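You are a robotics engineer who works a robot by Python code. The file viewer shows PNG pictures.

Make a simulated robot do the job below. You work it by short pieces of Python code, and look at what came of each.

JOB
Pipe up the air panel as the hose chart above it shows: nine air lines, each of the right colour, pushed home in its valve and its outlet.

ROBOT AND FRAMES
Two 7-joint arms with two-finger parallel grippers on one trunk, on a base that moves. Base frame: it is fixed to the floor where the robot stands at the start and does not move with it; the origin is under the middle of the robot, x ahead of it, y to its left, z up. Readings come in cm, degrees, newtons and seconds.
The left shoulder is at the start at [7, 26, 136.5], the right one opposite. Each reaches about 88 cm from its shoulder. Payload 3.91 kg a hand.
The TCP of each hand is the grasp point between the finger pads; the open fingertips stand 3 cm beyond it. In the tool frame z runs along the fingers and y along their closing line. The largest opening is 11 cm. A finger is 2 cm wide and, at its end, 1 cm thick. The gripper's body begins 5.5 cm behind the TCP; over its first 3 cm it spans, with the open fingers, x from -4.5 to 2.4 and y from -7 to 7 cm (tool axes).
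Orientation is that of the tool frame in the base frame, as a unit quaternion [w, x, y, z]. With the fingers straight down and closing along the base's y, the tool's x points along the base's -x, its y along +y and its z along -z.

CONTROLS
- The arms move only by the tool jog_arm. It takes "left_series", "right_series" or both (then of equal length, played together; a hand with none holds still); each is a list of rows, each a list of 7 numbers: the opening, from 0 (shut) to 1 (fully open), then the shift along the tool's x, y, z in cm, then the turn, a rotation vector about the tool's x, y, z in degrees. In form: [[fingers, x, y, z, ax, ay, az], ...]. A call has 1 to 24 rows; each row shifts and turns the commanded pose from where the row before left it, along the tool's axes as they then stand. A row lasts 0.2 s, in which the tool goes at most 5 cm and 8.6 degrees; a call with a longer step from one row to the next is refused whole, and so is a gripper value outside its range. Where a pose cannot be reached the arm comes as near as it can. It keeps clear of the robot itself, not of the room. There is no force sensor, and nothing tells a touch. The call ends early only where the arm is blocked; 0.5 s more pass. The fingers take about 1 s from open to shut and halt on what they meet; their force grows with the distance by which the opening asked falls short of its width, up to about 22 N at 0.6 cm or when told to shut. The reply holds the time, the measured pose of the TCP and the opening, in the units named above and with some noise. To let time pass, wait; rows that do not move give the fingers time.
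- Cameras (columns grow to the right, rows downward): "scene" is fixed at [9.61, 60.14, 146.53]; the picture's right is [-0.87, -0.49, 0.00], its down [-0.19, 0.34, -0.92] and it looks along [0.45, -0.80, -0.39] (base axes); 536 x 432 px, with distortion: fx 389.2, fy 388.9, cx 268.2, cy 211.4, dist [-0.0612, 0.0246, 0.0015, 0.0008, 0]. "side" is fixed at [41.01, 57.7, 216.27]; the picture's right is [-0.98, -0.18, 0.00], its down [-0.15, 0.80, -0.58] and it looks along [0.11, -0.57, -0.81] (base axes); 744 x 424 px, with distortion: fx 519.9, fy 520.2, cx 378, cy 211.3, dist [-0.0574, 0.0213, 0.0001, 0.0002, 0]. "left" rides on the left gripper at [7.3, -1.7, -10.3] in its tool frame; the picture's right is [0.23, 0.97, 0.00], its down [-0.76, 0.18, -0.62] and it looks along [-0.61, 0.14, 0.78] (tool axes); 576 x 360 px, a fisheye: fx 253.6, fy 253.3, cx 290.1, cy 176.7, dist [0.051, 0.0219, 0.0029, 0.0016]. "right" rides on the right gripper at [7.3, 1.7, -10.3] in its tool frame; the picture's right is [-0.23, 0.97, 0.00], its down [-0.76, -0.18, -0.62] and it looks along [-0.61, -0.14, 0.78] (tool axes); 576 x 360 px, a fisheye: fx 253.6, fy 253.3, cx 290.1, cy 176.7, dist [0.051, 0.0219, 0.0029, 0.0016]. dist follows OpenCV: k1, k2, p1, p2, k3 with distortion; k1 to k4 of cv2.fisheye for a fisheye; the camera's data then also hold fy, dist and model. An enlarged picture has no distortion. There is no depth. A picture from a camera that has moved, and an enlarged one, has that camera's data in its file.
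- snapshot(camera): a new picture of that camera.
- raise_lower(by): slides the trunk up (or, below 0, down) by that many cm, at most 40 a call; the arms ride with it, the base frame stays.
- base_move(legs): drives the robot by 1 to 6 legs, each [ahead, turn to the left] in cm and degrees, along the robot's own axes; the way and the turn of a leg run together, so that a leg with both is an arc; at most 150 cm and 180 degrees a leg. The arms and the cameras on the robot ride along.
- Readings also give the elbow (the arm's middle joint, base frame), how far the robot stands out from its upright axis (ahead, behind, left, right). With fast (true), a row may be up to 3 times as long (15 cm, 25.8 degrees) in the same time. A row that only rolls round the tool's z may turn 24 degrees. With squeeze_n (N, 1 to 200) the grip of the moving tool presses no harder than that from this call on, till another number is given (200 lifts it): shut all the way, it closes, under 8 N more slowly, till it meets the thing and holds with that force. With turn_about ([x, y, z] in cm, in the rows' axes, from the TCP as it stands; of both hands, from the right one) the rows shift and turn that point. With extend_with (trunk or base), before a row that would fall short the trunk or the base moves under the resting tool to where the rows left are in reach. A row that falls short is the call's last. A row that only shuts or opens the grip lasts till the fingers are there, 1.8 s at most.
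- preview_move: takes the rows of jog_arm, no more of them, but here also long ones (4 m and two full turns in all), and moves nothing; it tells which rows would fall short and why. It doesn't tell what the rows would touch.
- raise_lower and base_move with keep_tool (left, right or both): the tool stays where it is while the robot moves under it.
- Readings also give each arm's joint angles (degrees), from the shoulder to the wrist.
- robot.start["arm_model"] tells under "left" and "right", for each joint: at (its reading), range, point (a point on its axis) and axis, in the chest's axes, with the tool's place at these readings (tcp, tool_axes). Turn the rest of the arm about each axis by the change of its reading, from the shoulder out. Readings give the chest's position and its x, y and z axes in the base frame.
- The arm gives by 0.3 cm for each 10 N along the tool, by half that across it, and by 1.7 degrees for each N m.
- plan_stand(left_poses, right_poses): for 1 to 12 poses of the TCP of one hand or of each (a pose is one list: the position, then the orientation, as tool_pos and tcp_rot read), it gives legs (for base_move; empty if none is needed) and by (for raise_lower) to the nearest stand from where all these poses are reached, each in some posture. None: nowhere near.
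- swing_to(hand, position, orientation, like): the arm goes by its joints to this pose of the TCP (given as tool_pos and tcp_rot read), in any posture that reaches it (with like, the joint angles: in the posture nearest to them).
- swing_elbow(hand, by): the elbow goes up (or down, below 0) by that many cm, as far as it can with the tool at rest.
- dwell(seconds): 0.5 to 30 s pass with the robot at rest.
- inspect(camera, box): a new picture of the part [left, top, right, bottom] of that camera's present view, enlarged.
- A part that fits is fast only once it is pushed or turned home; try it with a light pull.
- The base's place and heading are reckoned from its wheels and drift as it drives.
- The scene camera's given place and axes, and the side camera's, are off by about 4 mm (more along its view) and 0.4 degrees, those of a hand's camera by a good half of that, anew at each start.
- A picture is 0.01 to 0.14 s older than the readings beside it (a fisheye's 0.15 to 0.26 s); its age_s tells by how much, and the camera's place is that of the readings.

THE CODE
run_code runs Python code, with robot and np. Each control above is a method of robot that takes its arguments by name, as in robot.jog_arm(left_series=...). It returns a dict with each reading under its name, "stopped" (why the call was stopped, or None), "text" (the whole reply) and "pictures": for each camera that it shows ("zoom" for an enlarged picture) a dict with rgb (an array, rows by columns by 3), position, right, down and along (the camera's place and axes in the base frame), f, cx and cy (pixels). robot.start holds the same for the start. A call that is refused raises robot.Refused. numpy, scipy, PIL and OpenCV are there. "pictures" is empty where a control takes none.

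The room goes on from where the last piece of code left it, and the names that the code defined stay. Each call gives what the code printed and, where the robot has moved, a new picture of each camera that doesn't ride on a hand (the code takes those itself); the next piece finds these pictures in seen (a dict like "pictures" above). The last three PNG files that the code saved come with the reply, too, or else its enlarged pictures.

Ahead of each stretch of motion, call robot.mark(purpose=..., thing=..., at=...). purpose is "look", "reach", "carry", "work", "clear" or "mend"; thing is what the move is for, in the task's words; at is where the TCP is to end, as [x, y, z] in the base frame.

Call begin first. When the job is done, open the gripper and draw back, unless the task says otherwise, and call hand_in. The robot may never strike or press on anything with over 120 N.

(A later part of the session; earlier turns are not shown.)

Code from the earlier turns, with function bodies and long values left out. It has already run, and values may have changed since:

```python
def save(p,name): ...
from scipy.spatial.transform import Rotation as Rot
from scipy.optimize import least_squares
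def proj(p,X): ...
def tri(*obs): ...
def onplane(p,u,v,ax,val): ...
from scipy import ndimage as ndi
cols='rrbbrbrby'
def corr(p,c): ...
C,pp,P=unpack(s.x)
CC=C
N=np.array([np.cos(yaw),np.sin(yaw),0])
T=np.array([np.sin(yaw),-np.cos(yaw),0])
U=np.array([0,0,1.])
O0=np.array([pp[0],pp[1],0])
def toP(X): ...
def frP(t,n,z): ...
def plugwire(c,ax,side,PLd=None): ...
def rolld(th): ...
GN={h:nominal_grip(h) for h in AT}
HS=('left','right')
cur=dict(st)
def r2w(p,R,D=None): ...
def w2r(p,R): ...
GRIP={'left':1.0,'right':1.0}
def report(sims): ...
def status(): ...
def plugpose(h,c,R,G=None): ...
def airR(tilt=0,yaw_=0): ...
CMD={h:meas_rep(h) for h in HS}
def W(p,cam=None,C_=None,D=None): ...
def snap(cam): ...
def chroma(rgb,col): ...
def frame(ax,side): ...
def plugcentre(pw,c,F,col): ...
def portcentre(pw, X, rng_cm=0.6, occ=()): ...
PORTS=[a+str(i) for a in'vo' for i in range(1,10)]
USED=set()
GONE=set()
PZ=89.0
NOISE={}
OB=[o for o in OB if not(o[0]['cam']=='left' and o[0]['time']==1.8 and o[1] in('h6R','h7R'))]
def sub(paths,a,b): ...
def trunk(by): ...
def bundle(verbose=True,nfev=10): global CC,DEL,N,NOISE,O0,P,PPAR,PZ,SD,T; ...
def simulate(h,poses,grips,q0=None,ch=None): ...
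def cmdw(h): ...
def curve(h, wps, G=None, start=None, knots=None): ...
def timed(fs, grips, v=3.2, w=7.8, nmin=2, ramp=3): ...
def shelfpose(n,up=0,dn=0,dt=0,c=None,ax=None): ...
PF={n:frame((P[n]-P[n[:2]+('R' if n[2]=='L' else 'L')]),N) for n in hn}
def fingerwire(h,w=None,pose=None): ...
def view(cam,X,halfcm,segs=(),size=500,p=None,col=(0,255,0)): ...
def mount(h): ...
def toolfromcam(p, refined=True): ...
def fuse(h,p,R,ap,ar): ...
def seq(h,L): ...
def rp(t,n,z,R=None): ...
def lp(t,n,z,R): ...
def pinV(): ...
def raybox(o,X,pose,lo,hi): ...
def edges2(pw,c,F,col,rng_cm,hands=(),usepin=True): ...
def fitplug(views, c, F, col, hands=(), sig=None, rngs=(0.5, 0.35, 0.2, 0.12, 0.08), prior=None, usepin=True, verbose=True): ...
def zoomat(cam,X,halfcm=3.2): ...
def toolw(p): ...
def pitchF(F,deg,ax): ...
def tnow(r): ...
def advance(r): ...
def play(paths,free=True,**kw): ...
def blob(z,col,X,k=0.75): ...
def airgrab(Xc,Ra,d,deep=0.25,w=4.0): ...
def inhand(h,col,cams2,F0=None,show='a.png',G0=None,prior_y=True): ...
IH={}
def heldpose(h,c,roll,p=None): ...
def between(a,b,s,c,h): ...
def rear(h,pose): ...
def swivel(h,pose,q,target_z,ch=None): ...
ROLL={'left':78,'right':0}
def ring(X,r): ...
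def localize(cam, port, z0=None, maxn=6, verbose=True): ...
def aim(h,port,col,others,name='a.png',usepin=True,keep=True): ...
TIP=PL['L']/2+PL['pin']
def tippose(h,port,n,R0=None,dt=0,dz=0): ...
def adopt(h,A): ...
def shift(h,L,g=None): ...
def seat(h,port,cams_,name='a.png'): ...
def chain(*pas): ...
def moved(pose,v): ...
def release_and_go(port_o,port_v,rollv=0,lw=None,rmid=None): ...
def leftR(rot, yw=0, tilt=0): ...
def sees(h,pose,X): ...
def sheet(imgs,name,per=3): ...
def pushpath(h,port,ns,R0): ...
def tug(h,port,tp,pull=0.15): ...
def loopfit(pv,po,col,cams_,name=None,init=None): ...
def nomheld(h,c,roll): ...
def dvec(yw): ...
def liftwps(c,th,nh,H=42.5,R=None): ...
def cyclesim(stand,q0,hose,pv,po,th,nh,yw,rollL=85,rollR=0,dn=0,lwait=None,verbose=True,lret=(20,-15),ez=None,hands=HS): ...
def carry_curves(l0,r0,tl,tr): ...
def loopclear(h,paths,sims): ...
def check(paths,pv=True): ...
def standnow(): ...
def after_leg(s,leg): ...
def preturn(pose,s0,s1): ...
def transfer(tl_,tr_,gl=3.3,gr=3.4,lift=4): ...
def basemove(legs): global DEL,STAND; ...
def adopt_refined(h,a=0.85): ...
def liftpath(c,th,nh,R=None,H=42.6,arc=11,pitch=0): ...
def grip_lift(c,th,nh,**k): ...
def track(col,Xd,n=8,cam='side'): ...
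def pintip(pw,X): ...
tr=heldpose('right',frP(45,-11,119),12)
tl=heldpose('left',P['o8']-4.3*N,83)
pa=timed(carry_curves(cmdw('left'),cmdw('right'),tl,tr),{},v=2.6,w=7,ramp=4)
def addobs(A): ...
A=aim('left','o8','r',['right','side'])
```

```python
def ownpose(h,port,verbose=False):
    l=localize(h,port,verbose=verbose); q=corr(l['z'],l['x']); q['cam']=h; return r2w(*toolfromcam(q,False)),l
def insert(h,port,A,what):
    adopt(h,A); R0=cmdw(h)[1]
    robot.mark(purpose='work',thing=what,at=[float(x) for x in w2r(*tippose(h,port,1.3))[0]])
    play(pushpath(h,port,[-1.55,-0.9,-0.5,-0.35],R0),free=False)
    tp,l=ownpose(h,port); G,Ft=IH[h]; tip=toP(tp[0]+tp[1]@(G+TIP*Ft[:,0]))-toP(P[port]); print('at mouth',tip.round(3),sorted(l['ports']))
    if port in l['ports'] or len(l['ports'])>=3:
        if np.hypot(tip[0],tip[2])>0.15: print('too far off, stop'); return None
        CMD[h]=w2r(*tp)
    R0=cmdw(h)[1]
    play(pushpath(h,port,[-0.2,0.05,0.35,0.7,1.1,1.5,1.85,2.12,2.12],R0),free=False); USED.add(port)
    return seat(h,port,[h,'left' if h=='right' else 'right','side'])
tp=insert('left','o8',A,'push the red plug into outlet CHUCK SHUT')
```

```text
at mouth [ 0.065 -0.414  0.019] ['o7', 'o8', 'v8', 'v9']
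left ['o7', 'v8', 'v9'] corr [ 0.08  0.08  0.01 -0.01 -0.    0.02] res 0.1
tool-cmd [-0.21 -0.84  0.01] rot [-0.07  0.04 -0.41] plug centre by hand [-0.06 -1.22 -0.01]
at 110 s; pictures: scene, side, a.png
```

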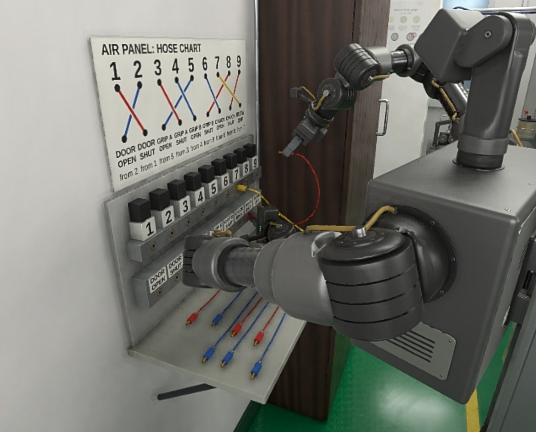

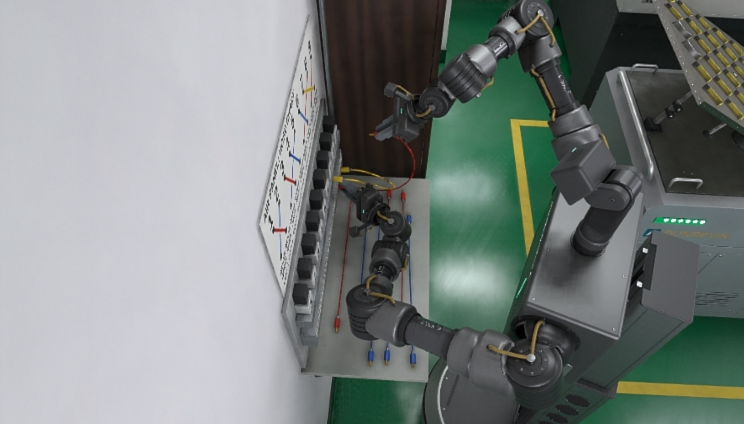

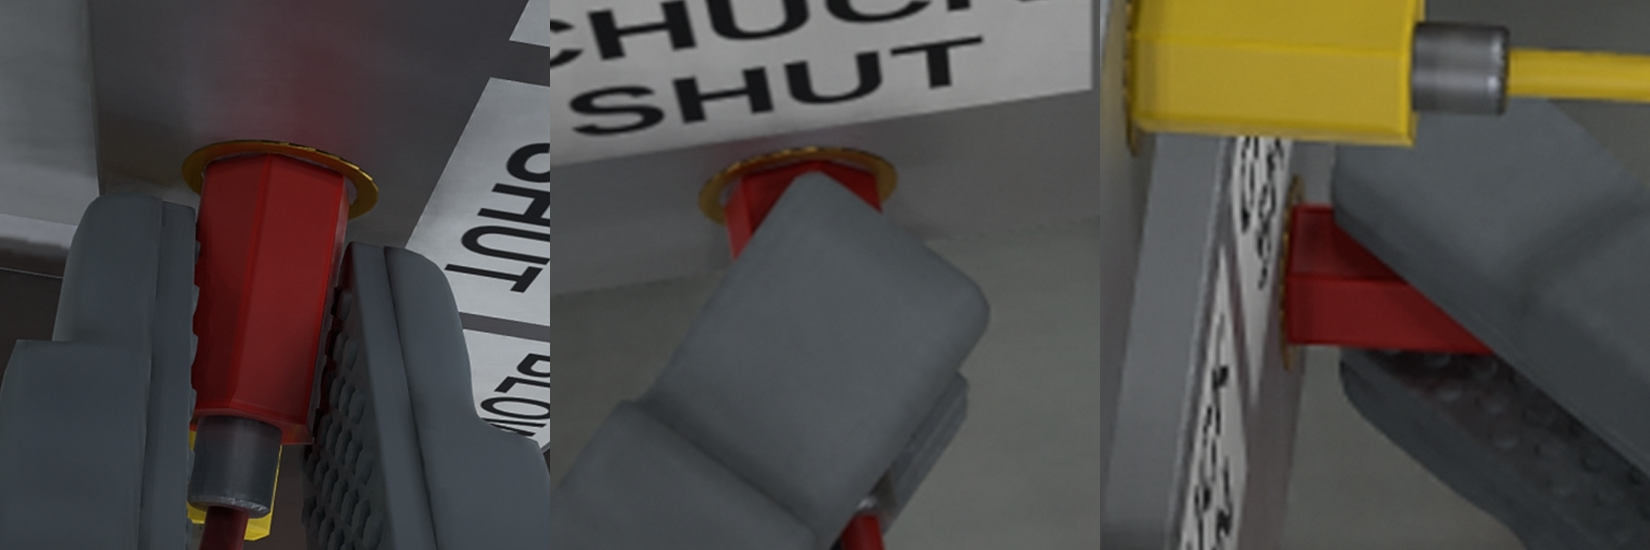

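```python
def tugcheck(h,port,tp):
    play(tug(h,port,tp),free=False); tp2,l=ownpose(h,port); G,Ft=IH[h]; d=tp2[0]-cmdw(h)[0]
    n1=(tp[0]+tp[1]@G-P[port])@N; n2=(tp2[0]+tp2[1]@G-P[port])@N; print('pull %.2f cm; plug at %.2f -> %.2f'%(d@N,n1,n2)); return abs(n2-n1)<0.06
def release_and_go(port_o,port_v,rollv=0,lw=None,gl=3.0):
    l0=cmdw('left'); dv=rolld(ROLL['left']); tv=toP(P[port_v])[0]; to=toP(P[port_o])[0]
    opn={'left':([l0,l0],[2.0/11,gl/11])}
    lw=lw or lp(min(tv,to)-11,-11,100,leftR(20,-25))
    fl=curve('left',[moved(l0,-2.5*dv-1.0*N),lw],knots=[0,0.25,1]); tr=heldpose('right',P[port_v]-4.3*N,rollv); ROLL['right']=rollv
    f0=curve('right',[moved(tr,-2.0*N+1.5*U),tr]); fr=lambda s:f0(np.clip((s-0.3)/0.7,0,1))
    return chain(opn,timed({'left':fl,'right':fr},{'left':gl/11},v=2.4,w=6,nmin=10)),tr,lw
print(tugcheck('left','o8',tp))
pa,tr,lw=release_and_go('o8','v9',18,lp(30,-11,100,leftR(20,-25))); ok=check(pa); print(sees('left',lw,P['v9']-1.5*N))
s=simulate('right',[heldpose('right',P['v9']-0.4*N,18)],[0],q0=simulate('right',*pa['right'])[-1]['q']); report({'right':s})
```

```text
pull 0.13 cm; plug at -1.22 -> -1.24
True
rows 14
left err 0.00 margin 20 q_end [  74.   26. -108.  121.   20.  -47.   -7.] el [ 55.  28. 112.] {'Hshelf': (5.78, 0), 'Hlowrail': (0.39, 1), 'Hwall': (3.89, 1), 'Ashelf': (4.95, 4), 'Alowrail': (4.12, 7), 'Auprail': (2.51, 7), 'Avalves': (3.63, 7), 'Awall': (3.83, 13)}
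right err 0.00 margin 13 q_end [ 120.   30. -114.  107.  -63.  -19.  -43.] el [ 32. -51. 138.] {'Huprail': (3.32, 13), 'Hvalves': (3.78, 13), 'Acab': (3.83, 13)}
arm-arm 13.6 at 0
  loops left {'v7o9': (-0.6, 3, 0)}
preview: every row is in reach
(array([396., 106.]), False, 37)
right err 0.00 margin 23 q_end [ 117.   26. -114.   97.  -61.  -17.  -48.] el [ 34. -50. 137.] {'Hlowrail': (4.95, 0), 'Huprail': (-0.58, 0), 'Hvalves': (0.71, 0), 'Hwall': (2.92, 0), 'Acab': (3.21, 0)}
at 111 s; pictures: scene, side, 615_zoom.png, 616_zoom.png, 617_zoom.png
```

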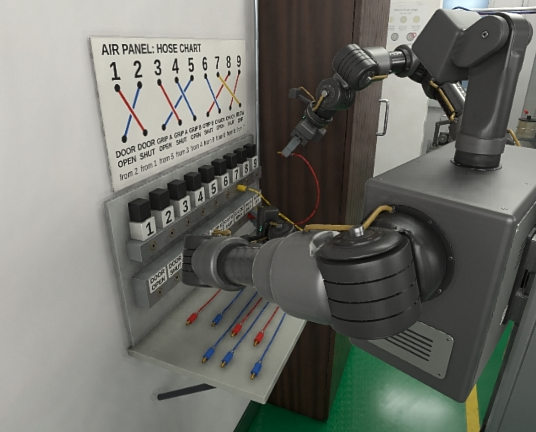

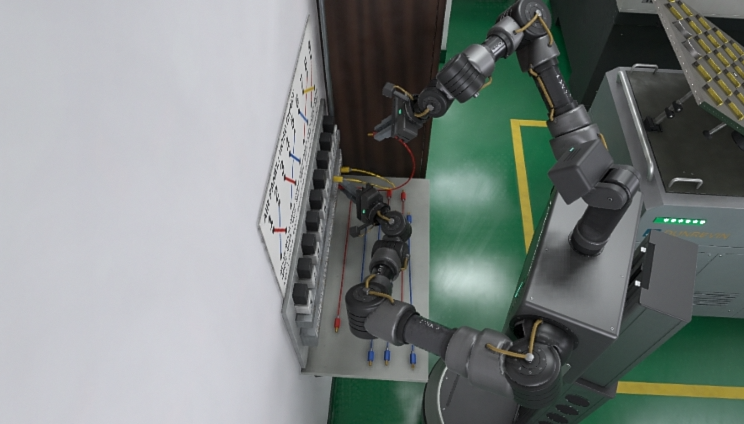

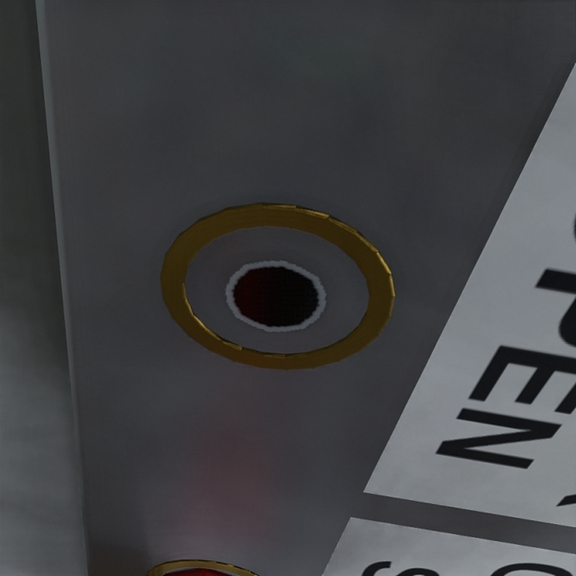

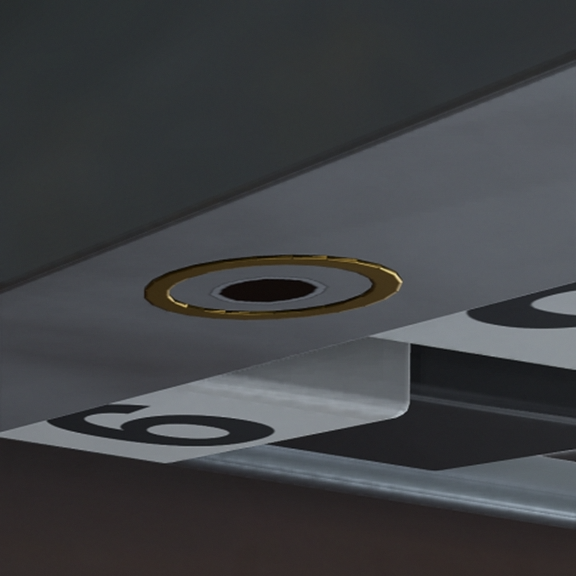

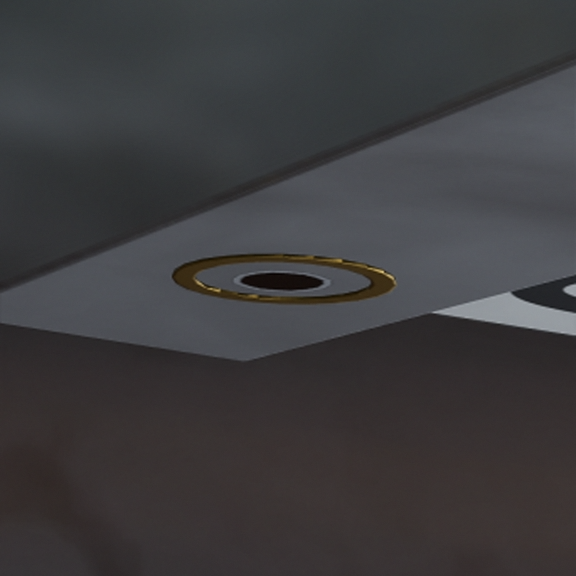

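```python
robot.mark(purpose='clear',thing='red plug in CHUCK SHUT',at=[float(x) for x in w2r(*lw)[0]])
play(sub(pa,0,2),free=False)
robot.mark(purpose='carry',thing='red air line to valve 9',at=[float(x) for x in w2r(*tr)[0]])
play(sub(pa,2,99)); status(); A=aim('right','v9','r',['left','side','scene']); save(snap('left'),'b.png')
```

```text
left tcpP [ 27.728 -12.021 100.71 ] w 3.03 off [-0.106  0.043  0.019] [ 0.13  0.06 -0.17] q [  75.   26. -110.  120.   21.  -46.   -7.] el [ 55.  28. 112.]
right tcpP [ 48.933  -5.8   112.34 ] w 1.36 off [-0.011  0.146 -0.018] [ 0.19  0.   -0.02] q [ 119.   30. -114.  106.  -63.  -20.  -43.] el [ 32. -51. 138.]
t 115.0 chest [5.97, -1.34, 122.32] [6.06, -1.04, -13.5]
right ['o5', 'o7', 'v6', 'v8', 'v9'] corr [ 0.1   0.03  0.01 -0.02 -0.06  0.04] res 0.3
left ['o7', 'v6', 'v8', 'v9'] corr [-0.01  0.01  0.06  0.16  0.01  0.1 ] res 1.2
side [] corr [0. 0. 0. 0. 0. 0.] res None
scene ['v8', 'v9'] corr [-0.01 -0.01 -0.    0.   -0.   -0.  ] res 0.2
fit n [40, 67, 56, 36] med 0.66 sd [0.006 0.01  0.01 ] [0.9 0.2 0.3] shifts [[0.0, 0.0], [0.04, -0.03], [-0.01, -0.0], [-0.04, -0.01]]
tip off (t,n,z) [ 0.174 -1.728 -0.053] axis deg (t,z) [ 0.56 -0.33] tool-cmd [ 0.18 -0.04 -0.02] G [-0.164 -0.132  2.949]
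at 115 s; pictures: scene, side, a.png, b.png
```

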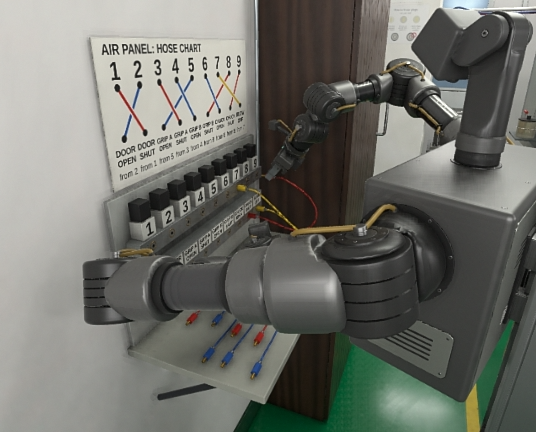

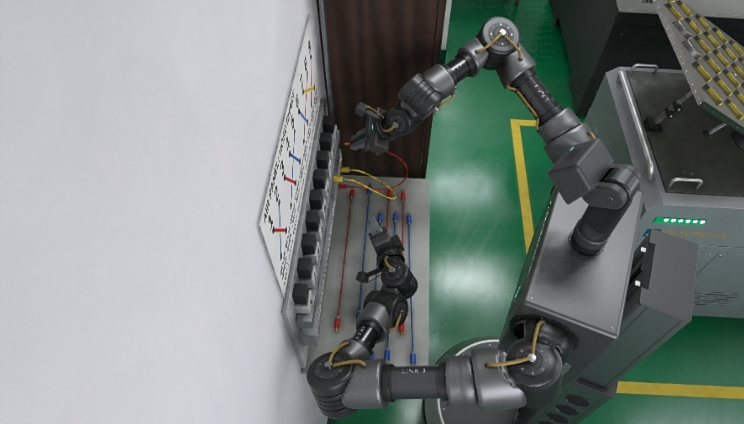

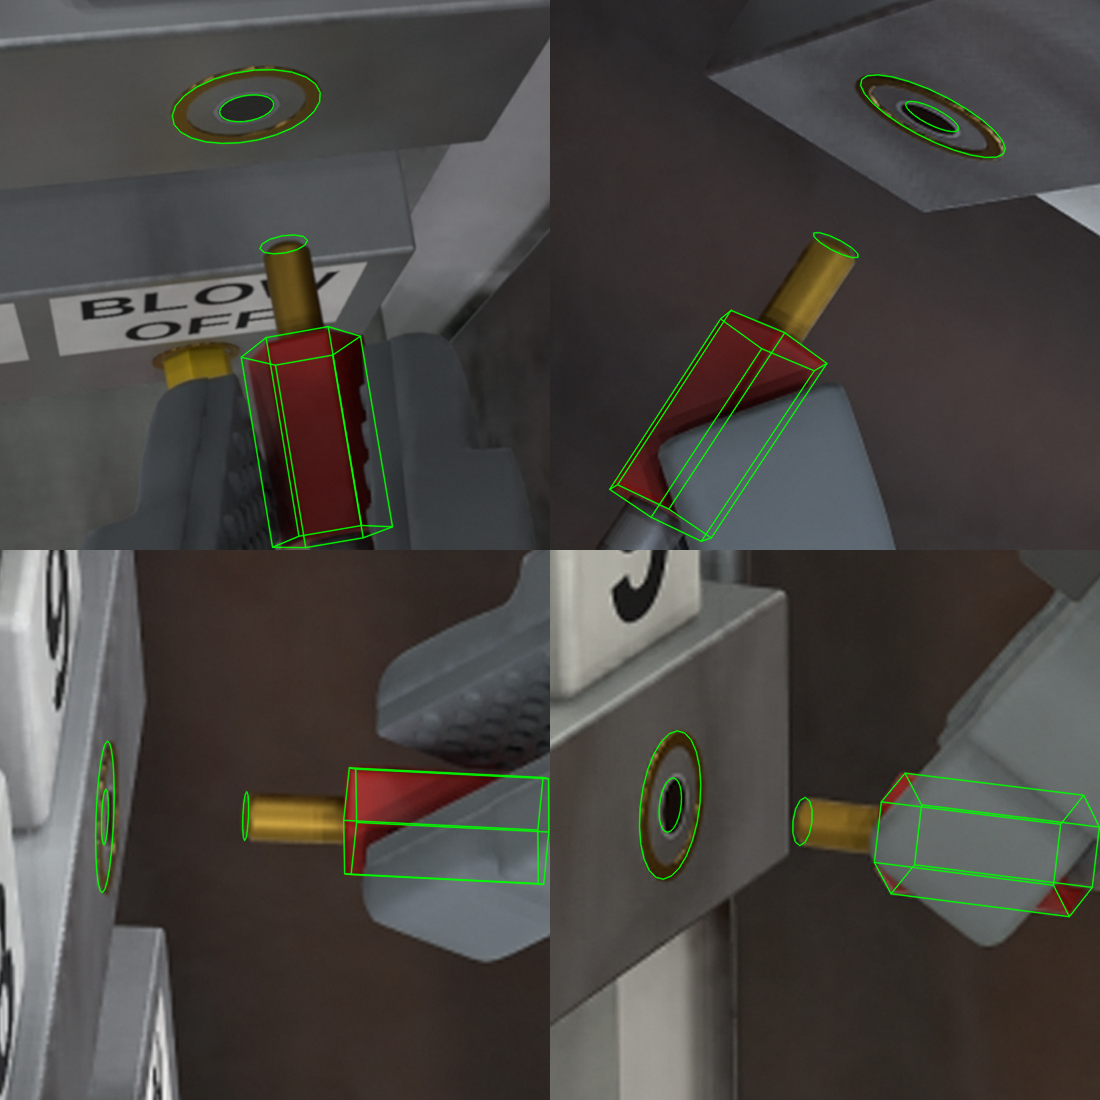

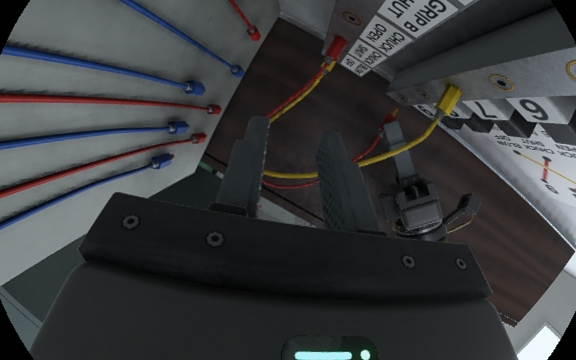

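```python
def insert(h,port,A,what):
    adopt(h,A); R0=cmdw(h)[1]
    robot.mark(purpose='work',thing=what,at=[float(x) for x in w2r(*tippose(h,port,1.3))[0]])
    play(pushpath(h,port,[-1.55,-0.9,-0.5,-0.35],R0),free=False)
    tp,l=ownpose(h,port); G,Ft=IH[h]; tip=toP(tp[0]+tp[1]@(G+TIP*Ft[:,0]))-toP(P[port]); print('at mouth',tip.round(3),sorted(l['ports']))
    if port in l['ports'] or len(l['ports'])>=3:
        if np.hypot(tip[0],tip[2])>0.15: print('too far off, stop'); return None
        fuse(h,*w2r(*tp),0.6,0.6)
    R0=cmdw(h)[1]
    play(pushpath(h,port,[-0.2,0.05,0.35,0.7,1.1,1.5,1.85,2.15,2.15],R0),free=False); USED.add(port)
    return seat(h,port,[h,'left' if h=='right' else 'right','side'])
addobs(A)
tp=insert('right','v9',A,'push the red plug into valve 9'); status()
```

```text
at mouth [ 0.011 -0.303  0.012] ['o4', 'v6', 'v8', 'v9']
right ['v6', 'v8'] corr [ 0.17  0.02 -0.03  0.01  0.03 -0.08] res 0.7
tool-cmd [-0.09 -0.76  0.13] rot [-0.26  0.75 -0.18] plug centre by hand [-0.04 -1.14 -0.03]
left tcpP [ 27.786 -12.28  100.78 ] w 3.03 off [-0.047 -0.216  0.089] [ 0.09 -0.13 -0.19] q [  75.   26. -110.  121.   20.  -47.   -7.] el [ 55.  28. 112.]
right tcpP [ 48.762  -3.028 112.45 ] w 1.36 off [-0.259 -0.897  0.222] [-0.31  0.9  -0.3 ] q [ 118.   26. -114.   98.  -61.  -17.  -48.] el [ 34. -49. 137.]
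t 118.3 chest [5.81, -1.29, 121.98] [6.05, -1.04, -13.5]
at 118 s; pictures: scene, side, a.png
```

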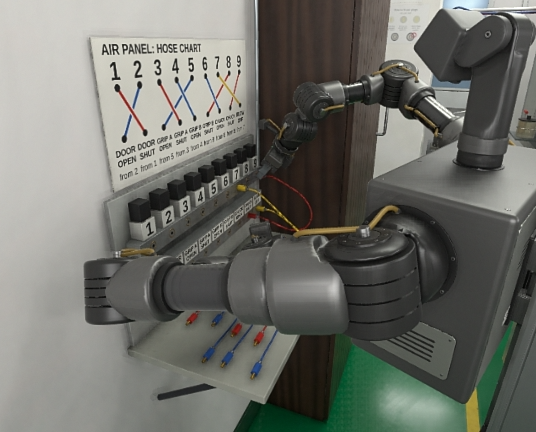

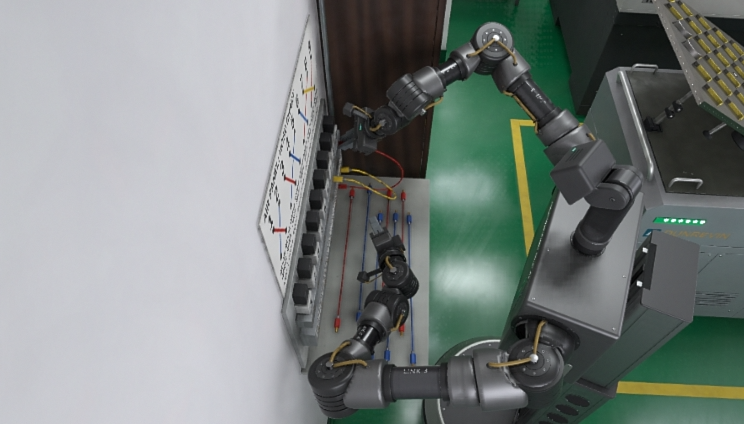

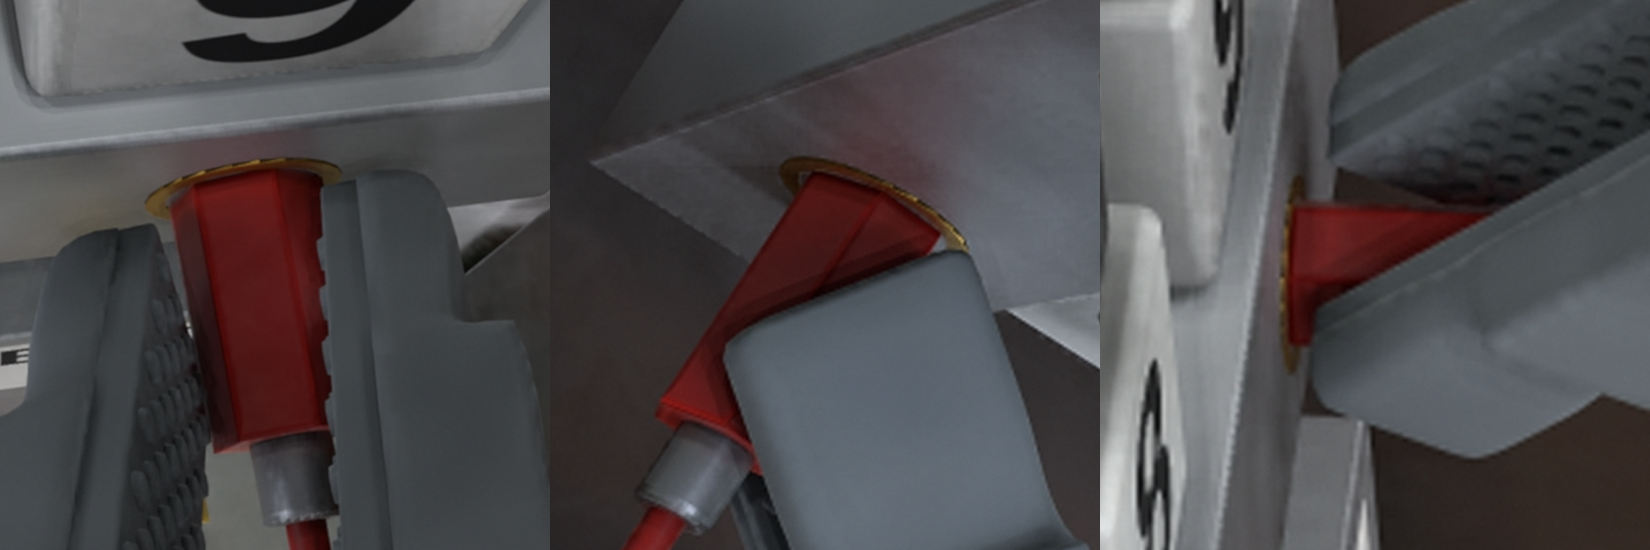

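```python
print(tugcheck('right','v9',tp))
loopfit('v9','o8','r',['left','side','scene'],'a.png'); loopfit('v7','o9','y',['left','side','scene'],'b.png')
def leave_and_reach(tl_,tr_,gl=3.3,gr=2.9,midz=None,midn=None):
    r0=cmdw('right'); dv=rolld(ROLL['right']); r1=moved(r0,-3.0*dv-1.5*N); a=toP(r1[0]+r1[1]@GN['right'][0]); b=toP(tr_[0]+tr_[1]@GN['right'][0])
    m=between(r1,tr_,0.45,frP(a[0]+(b[0]-a[0])*0.5,min(-10,(a[1]+b[1])/2-2) if midn is None else midn,a[2]+1 if midz is None else midz),'right')
    fr=curve('right',[r1,m,tr_]); f0=curve('left',[tl_])
    mv=timed({'left':lambda s:f0(1-(1-s)**1.3),'right':fr},{'left':[(0,GRIP['left']),(1,gl/11)],'right':[(0,2.8/11),(1,gr/11)]},v=3.6)
    return chain({'right':([r0,r0],[2.0/11,2.8/11])},mv)
hov=shelfpose('h2L',5,-0.3,1.0)
pa=leave_and_reach(lp(-9,-12,95,airR(-20)),hov); ok=check(pa)
```

```text
pull 0.15 cm; plug at -1.14 -> -1.11
True
v9o8 [[49.6, -3.2, 110.1], [49.5, -7.6, 108.8], [49.5, -12.6, 106.4], [49.4, -16.2, 104.1], [48.8, -18.1, 101.6], [47.6, -18.1, 98.6], [46.2, -16.0, 96.4], [45.3, -12.1, 96.0], [44.5, -8.3, 97.0], [43.7, -5.6, 98.5]]
v7o9 [[37.2, -3.2, 110.1], [37.0, -6.6, 109.0], [36.8, -10.0, 106.5], [37.3, -13.1, 103.5], [38.5, -15.4, 100.7], [40.7, -16.3, 98.7], [43.8, -15.3, 97.5], [47.4, -12.4, 96.8], [49.7, -8.8, 97.2], [49.9, -5.8, 98.5]]
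rows 23
left err 0.00 margin 8 q_end [  93.   89. -123.  126.  -15.   22.   55.] el [ 31.  58. 121.] {'Auprail': (5.86, 1), 'Awall': (3.6, 2)}
right err 0.00 margin 21 q_end [  95.    2. -110.   84.  -32.   23. -108.] el [ 44. -35. 124.] {'Hshelf': (5.14, 22), 'Hlowrail': (2.94, 22), 'Huprail': (0.31, 1), 'Hvalves': (0.84, 1), 'Hwall': (3.81, 1), 'Alowrail': (5.27, 22), 'Auprail': (3.05, 22), 'Avalves': (3.53, 22), 'Acab': (2.66, 16)}
arm-arm 16.0 at 0
  loops right {'v9o8': (1.0, 0, 3)}
preview: every row is in reach
at 119 s; pictures: scene, side, a.png, b.png
```

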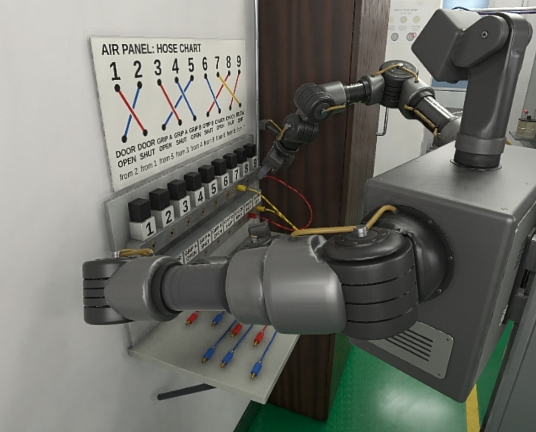

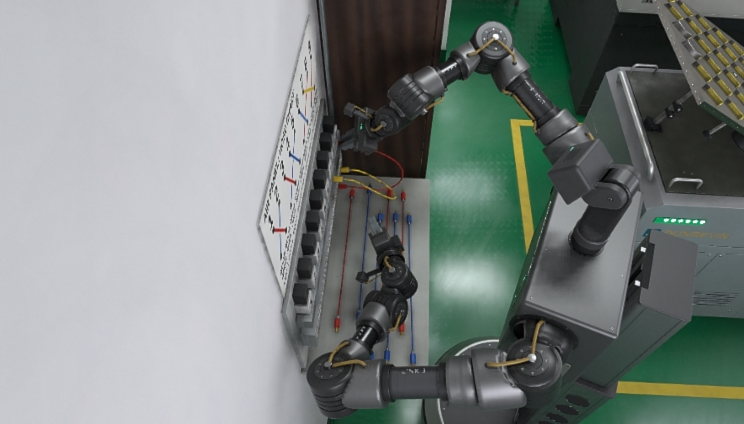

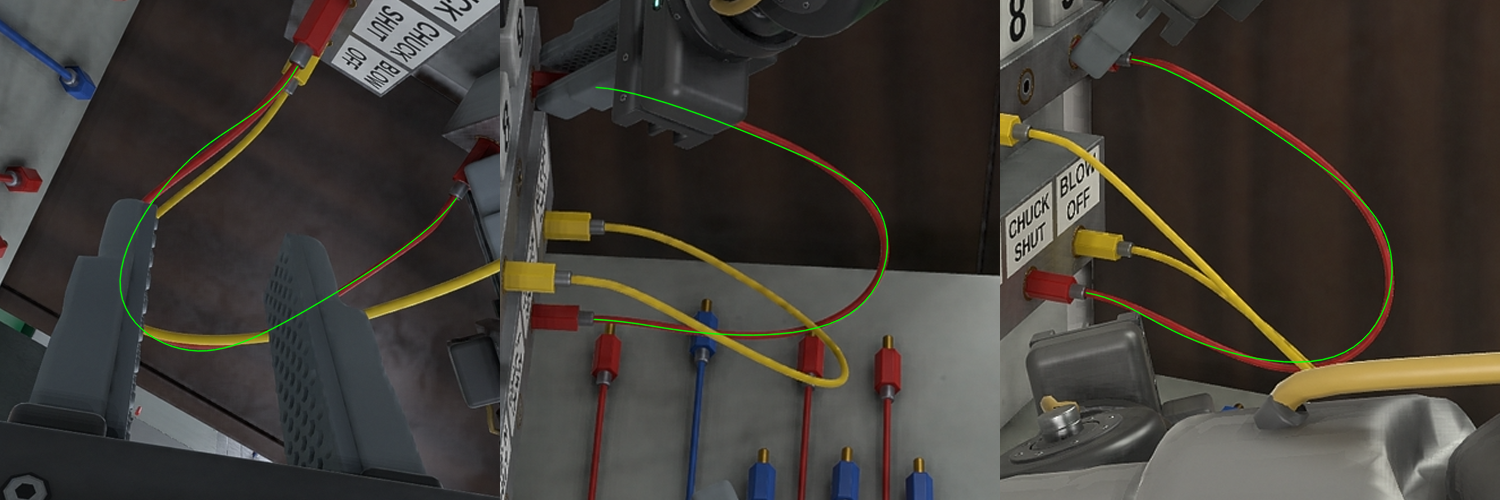

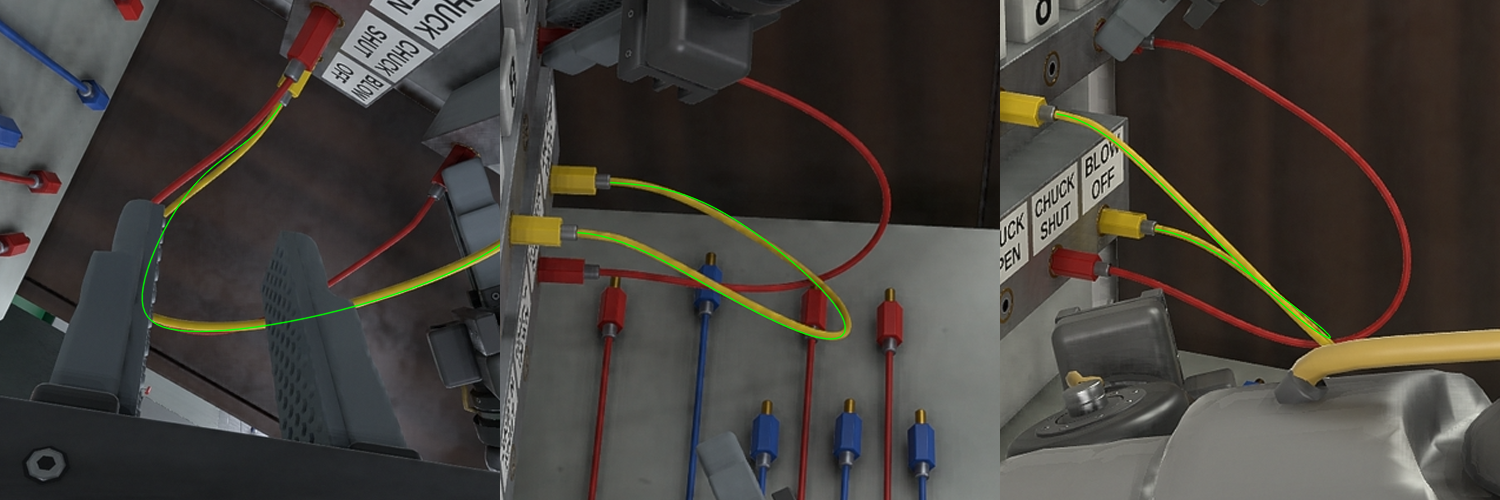

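```python
pa=leave_and_reach(lp(-5,-12,96,airR(-20)),hov)
def go_leave(pa,done,nxt,at):
    robot.mark(purpose='clear',thing=done,at=[float(x) for x in w2r(*pa['right'][0][4])[0]])
    play(sub(pa,0,2),free=False)
    robot.mark(purpose='reach',thing=nxt,at=[float(x) for x in w2r(*at)[0]])
    return play(sub(pa,2,99))
def refit(n,cams_=('side',),name='a.png'):
    col=cols[int(n[1])]; zs=[z for z in(zoomat(c,P[n],3.5) for c in cams_) if z is not None]; c0=P[n].copy()
    b=blob(zs[0],col,c0,0.8)
    if b is not None: c0=onplane(*b,2,PZ)
    pr=lambda c,F:np.array([(c[2]-PZ)/0.01,F[2,0]/0.005,F[2,1]/0.02])
    c,F,sh=fitplug([W(z) for z in zs],c0,PF[n],col,hands=[(cmdw(h),cur[h+'_width']) for h in HS],sig=[0.02 if z['cam'] not in HS else 0.12 for z in zs],prior=pr)
    print(n,'moved',(toP(c)-toP(P[n])).round(2),'now',toP(c).round(2),'yaw',np.degrees(np.arcsin(F[:,0]@N)).round(1))
    sheet([view(None,c,3.2,plugwire(c,F[:,0],F[:,1]),p=z) for z in zs],name,len(zs))
    return c,F,sh,zs
if check(pa):
    go_leave(pa,'red plug in valve 9','blue air line for valve 6, first plug',shelfpose('h2L',0)); status()
    rf=refit('h2L',('side','right','left')); save(snap('right'),'b.png')
```

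```text
rows 23
left err 0.00 margin 8 q_end [  93.   84. -123.  129.  -12.   15.   60.] el [ 34.  57. 121.] {'Auprail': (5.86, 1), 'Awall': (3.58, 3)}
right err 0.00 margin 21 q_end [  95.    2. -110.   84.  -32.   23. -108.] el [ 44. -35. 124.] {'Hshelf': (5.14, 22), 'Hlowrail': (2.94, 22), 'Huprail': (0.31, 1), 'Hvalves': (0.84, 1), 'Hwall': (3.81, 1), 'Alowrail': (5.27, 22), 'Auprail': (3.05, 22), 'Avalves': (3.53, 22), 'Acab': (2.66, 16)}
arm-arm 12.4 at 22
  loops right {'v9o8': (1.0, 0, 3)}
preview: every row is in reach
left tcpP [ -7.039 -12.049  97.13 ] w 3.24 off [ 0.014 -0.034 -0.173] [ 0.12 -0.09 -0.15] q [  88.   84. -119.  128.  -12.   15.   59.] el [ 34.  57. 121.]
right tcpP [10.658 -8.688 96.23 ] w 2.77 off [-0.216 -0.101  0.018] [ 0.06 -0.02  0.1 ] q [  94.    1. -111.   84.  -32.   23. -108.] el [ 44. -35. 124.]
t 125.0 chest [5.96, -1.31, 122.77] [6.06, -1.04, -13.5]
fit n [88, 90, 50] med 0.8 sd [0.02  0.021 0.01 ] [0.4 0.1 0.1] shifts [[-0.02, 0.01], [-0.05, -0.02], [-0.01, 0.01]]
h2L moved [-0.14 -0.24 -0.02] now [ 8.13 -8.58 88.73] yaw -0.5
at 125 s; pictures: scene, side, a.png, b.png
```

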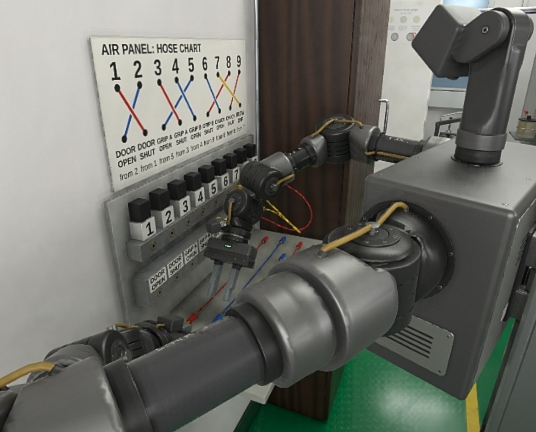

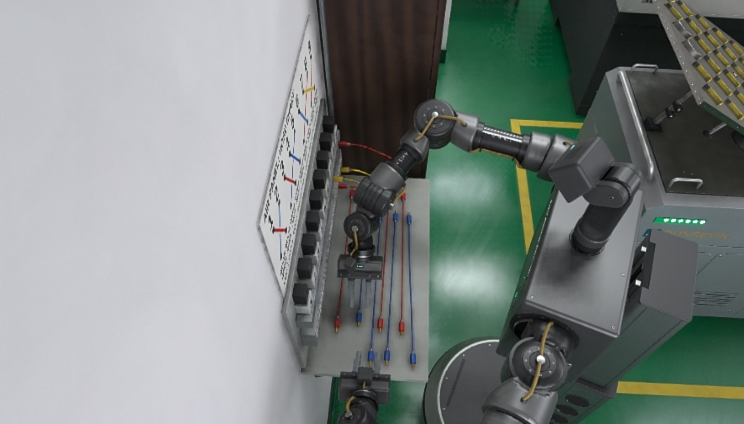

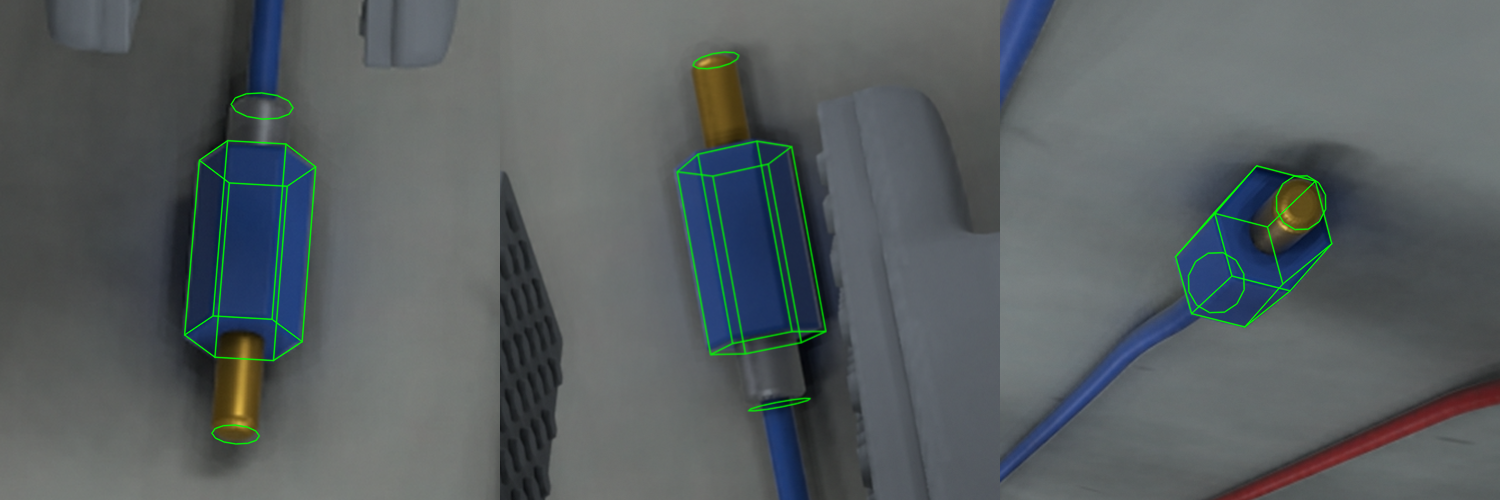

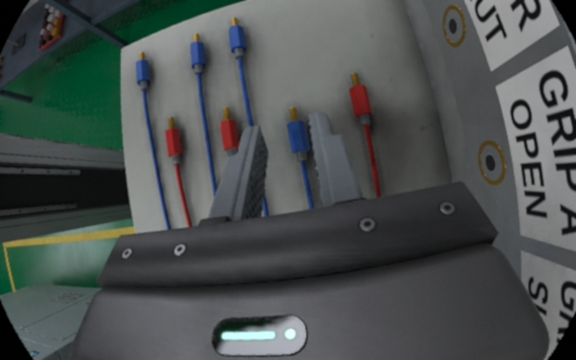

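```python
def locshelf(h,plugs):
    obs=[]
    for n in plugs:
        z=zoomat(h,P[n],2.6)
        if z is None: continue
        r=plugcentre(W(z),P[n],PF[n],cols[int(n[1])])
        if r and r[1]<0.7: obs.append((z,n,r[0]))
    pw0=W(snap(h))
    for n in PORTS:
        v=pw0['position']-P[n]
        if n in USED or np.linalg.norm(v)>28 or -(v@N)/np.linalg.norm(v)<0.2: continue
        z=zoomat(h,P[n],2.0)
        if z is None: continue
        r=portcentre(W(z),P[n],0.45)
        if r and 0.29<r[1]<0.39 and r[2]<0.014: obs.append((z,n,r[0]))
    s0=np.array([.12,.12,.12,.08,.08,.08])
    def rs(x):
        r=[x/s0]
        for z,n,uv in obs:
            pw=W(z,C_={h:CC[h]+x}); px=pw['f']/((P[n]-pw['position'])@pw['along']); e=(proj(pw,P[n])-uv)/(px*(0.03 if n[0]=='h' else 0.012)); r.append(np.sign(e)*np.sqrt(4*np.log1p(e**2/4)))
        return np.concatenate(r)
    s=least_squares(rs,np.zeros(6)); q=corr(snap(h),s.x); tp=toolfromcam(q,False); d=tp[0]-CMD[h][0]
    print(h,[o[1] for o in obs],'res',np.abs(s.fun[6:]).max().round(1),'tool-cmd',np.array([d@T,d@N,d[2]]).round(2),'sd',np.sqrt(np.diag(np.linalg.inv(s.jac.T@s.jac)))[:3].round(3))
    fuse(h,*tp,0.85,0.6)
def setplug(n,rf):
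    global OB
    OB=[o for o in OB if o[1]!=n] if np.linalg.norm(rf[0]-P[n])>0.08 else OB
    P[n]=np.r_[rf[0][:2],PZ]; a=rf[1][:,0].copy(); a[2]=0; PF[n]=frame(a,N)
setplug('h2L',rf); locshelf('right',['h2L','h0L','h3L','h5L','h7L','h6L'])
def liftpath(c,th,nh,R=None,H=39.2,arc=12):
    R=cmdw('right')[1] if R is None else R; t0,n0,_=toP(c); ta=th-arc; pts=[]
    Ha=0.2+np.sqrt(40.2**2-arc**2)
    for x in(3,12,24,32): pts.append((t0+(ta-1-t0)*(x/33)**1.5,n0+(nh-n0)*min(1,x/25),x))
    pts+=[(ta+0.3,nh,Ha-1.0),(ta+arc*0.35,nh,Ha+0.2),(th,nh,H)]
    kn=np.r_[0,np.cumsum([1.2,2.4,3,2.2,2.0,1.9,2.8])]; kn/=kn[-1]
    return curve('right',[plugpose('right',frP(t,n,PZ+x),R) for t,n,x in pts],knots=kn)
def pick(n,th,nh,dn=0,w=2.9,up=-0.08,go=True,**k):
    g=shelfpose(n,up,dn); pa=timed({'right':curve('right',[shelfpose(n,1.8,dn),g],knots=[0,0.55,1])},{'right':w/11},v=1.5,nmin=5)
    pa=chain(pa,{'right':([g,g],[1.7/11,0])})
    if not check(pa): return
    play(pa,free=False); print('width',cur['right_width']); GONE.add(n[:2])
    if not 1.1<cur['right_width']<1.55: return
    pa=timed({'right':liftpath(P[n]+dn*N,th,nh,**k)},{'right':0},v=3.6,nmin=18,ramp=2)
    if check(pa):
        robot.mark(purpose='carry',thing={'r':'red','b':'blue'}[cols[int(n[1])]]+' air line',at=[float(x) for x in w2r(*pa['right'][0][-1])[0]]); play(pa); status()
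pick('h2L',17,-8.5)
Xq=frP(23,-8.5,91)
sheet([view(c,Xq,6) for c in('left','side','scene')],'a.png')
```

```text
right ['h2L', 'h0L', 'h3L', 'h5L', 'h7L', 'h6L', 'o2', 'o3'] res 0.9 tool-cmd [-0.22 -0.05  0.01] sd [0.025 0.018 0.014]
rows 9
left err 0.00 margin 16 q_end [  88.   84. -119.  128.  -12.   15.   59.] el [ 34.  57. 121.] {}
right err 0.00 margin 21 q_end [  89.   -2. -114.   78.  -29.   22. -111.] el [ 44. -33. 121.] {'Hshelf': (0.06, 8), 'Hlowrail': (2.7, 8), 'Huprail': (2.62, 2), 'Hvalves': (3.32, 0), 'Alowrail': (3.0, 6), 'Auprail': (2.92, 2), 'Avalves': (3.62, 0)}
arm-arm 12.0 at 1
preview: every row is in reach
width 1.38
rows 20
left err 0.00 margin 16 q_end [  88.   84. -119.  128.  -12.   15.   59.] el [ 34.  57. 121.] {}
right err 0.00 margin 19 q_end [ 127.    8. -102.   73.  -46.   60. -102.] el [ 36. -38. 145.] {'Hshelf': (0.64, 0), 'Hlowrail': (2.78, 2), 'Huprail': (2.55, 2), 'Hvalves': (2.93, 5), 'Hwall': (5.98, 9), 'Alowrail': (3.12, 0), 'Auprail': (2.86, 2), 'Avalves': (3.23, 4)}
arm-arm 10.6 at 3
preview: every row is in reach
left tcpP [ -7.05  -12.057  97.13 ] w 3.24 off [ 0.003 -0.036 -0.147] [ 0.04 -0.09 -0.26] q [  88.   84. -119.  128.  -12.   15.   59.] el [ 34.  57. 121.]
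right tcpP [ 18.571  -8.418 130.39 ] w 1.38 off [-0.085 -0.023 -0.01 ] [0.06 0.   0.04] q [ 127.    8. -102.   73.  -46.   59. -102.] el [ 36. -37. 145.]
t 131.9 chest [5.95, -1.29, 122.77] [6.06, -1.04, -13.5]
at 133 s; pictures: scene, side, a.png
```

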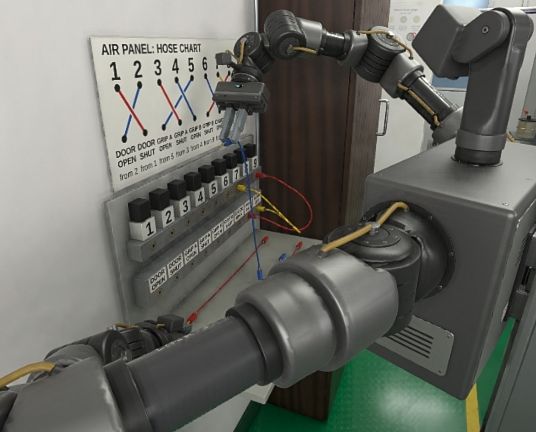

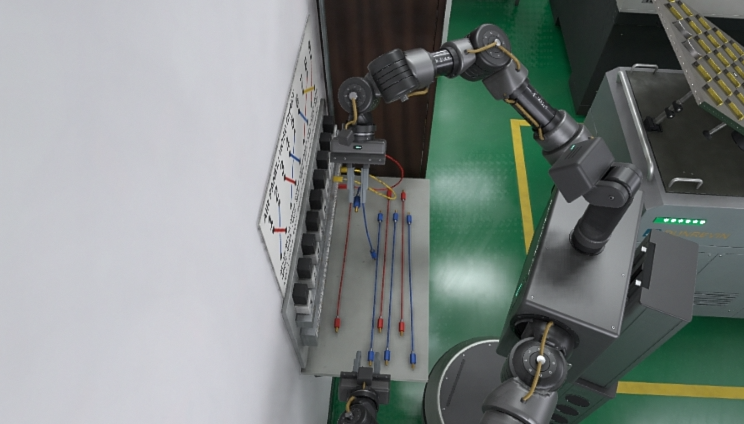

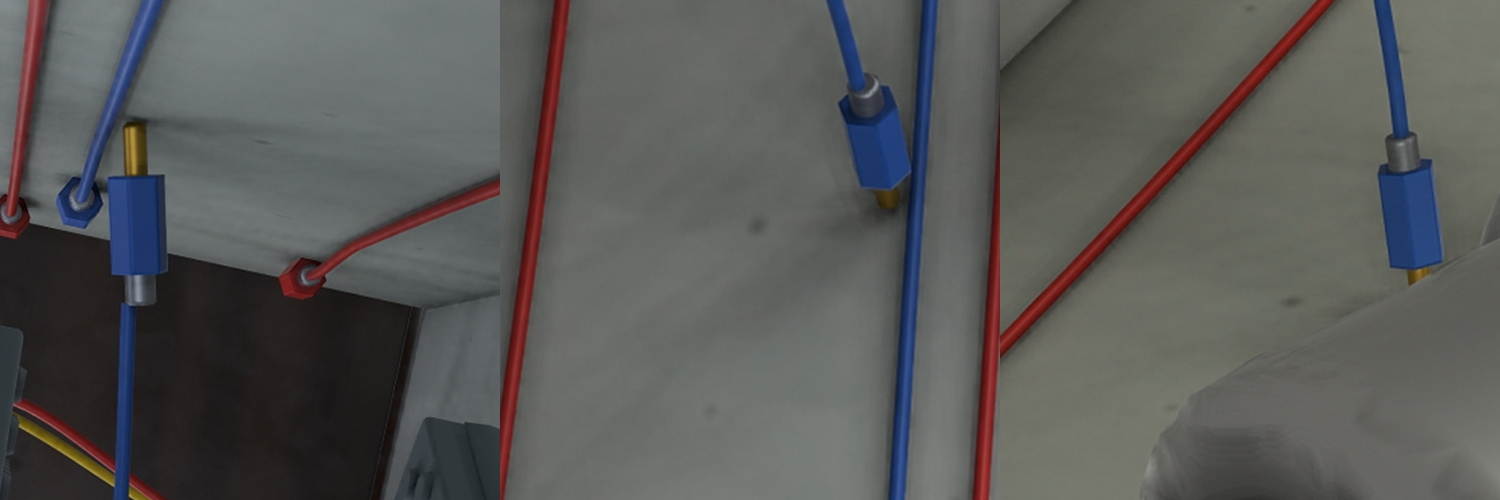

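```python
def findstanding(col,Xq,cams_=('left','side'),name='a.png',half=7,ax0=None):
    zs=[zoomat(c,Xq,half) for c in cams_]; bs=[blob(z,col,Xq,0.8) for z in zs]; X,e=tri(*bs); print('blob',toP(X).round(2),e.round(2))
    zs=[zoomat(c,X,3.2) for c in cams_]; vs=[W(z) for z in zs]
    if ax0 is None:
        # pin direction from the brass blobs
        ps_=[]
        for v in vs:
            rgb=v['rgb'].astype(int); m=(chroma(v['rgb'],'y')>22)&(rgb[...,1]>0.55*rgb[...,0])&(rgb[...,1]<0.9*rgb[...,0]); m=ndi.binary_opening(m,iterations=2); lab,n=ndi.label(m)
            if n:
                cs=np.array(ndi.center_of_mass(m,lab,range(1,n+1)))[:,::-1]; ps_.append((v,*cs[np.linalg.norm(cs-proj(v,X-1.9*U),axis=1).argmin()]))
        ax0=-U
        if len(ps_)>=2:
            Xp,e=tri(*ps_); a=Xp-X
            if e.max()<0.3 and 1.3<np.linalg.norm(a)<2.6: ax0=a/np.linalg.norm(a)
    best=None
    for rl in(0,30):
        F0=frame(ax0,Rot.from_rotvec(ax0*np.radians(rl)).apply(N)); c,F,sh=fitplug(vs,X,F0,col,hands=[(cmdw('left'),cur['left_width'])],verbose=False)
        sc=0
        for v,s_ in zip(vs,sh):
            v=dict(v); px=v['f']/((c-v['position'])@v['along']); v['cx']+=s_[0]*px; v['cy']+=s_[1]*px
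            sc+=sum(abs((m-proj(v,F@l+c))@nr)/px<0.02 for l,m,nr,_ in edges2(v,c,F,col,0.08))
        if best is None or sc>best[0]: best=(sc,c,F,sh)
    sc,c,F,sh=best; print('standing',toP(c).round(2),'axis',toP(O0+F[:,0]).round(3),'corner dir',toP(O0+F[:,1]).round(2),'score',sc,'tip z',(c+TIP*F[:,0])[2].round(2),sh.round(2).tolist())
    sheet([view(None,c,3.2,plugwire(c,F[:,0],F[:,1]),p=z) for z in zs],name,len(zs)); return c,F
cS,FS=findstanding('b',frP(26,-11.3,90.6),('left','side','scene'))
```

```text
blob [ 26.21 -11.24  90.67] [0.05 0.02 0.05]
standing [ 26.76 -11.17  90.59] axis [-0.151 -0.191 -0.97 ] corner dir [ 0.13  0.97 -0.21] score 185 tip z 88.17 [[-0.0, 0.0], [-0.07, 0.14], [-0.12, 0.08]]
at 133 s; pictures: a.png
```

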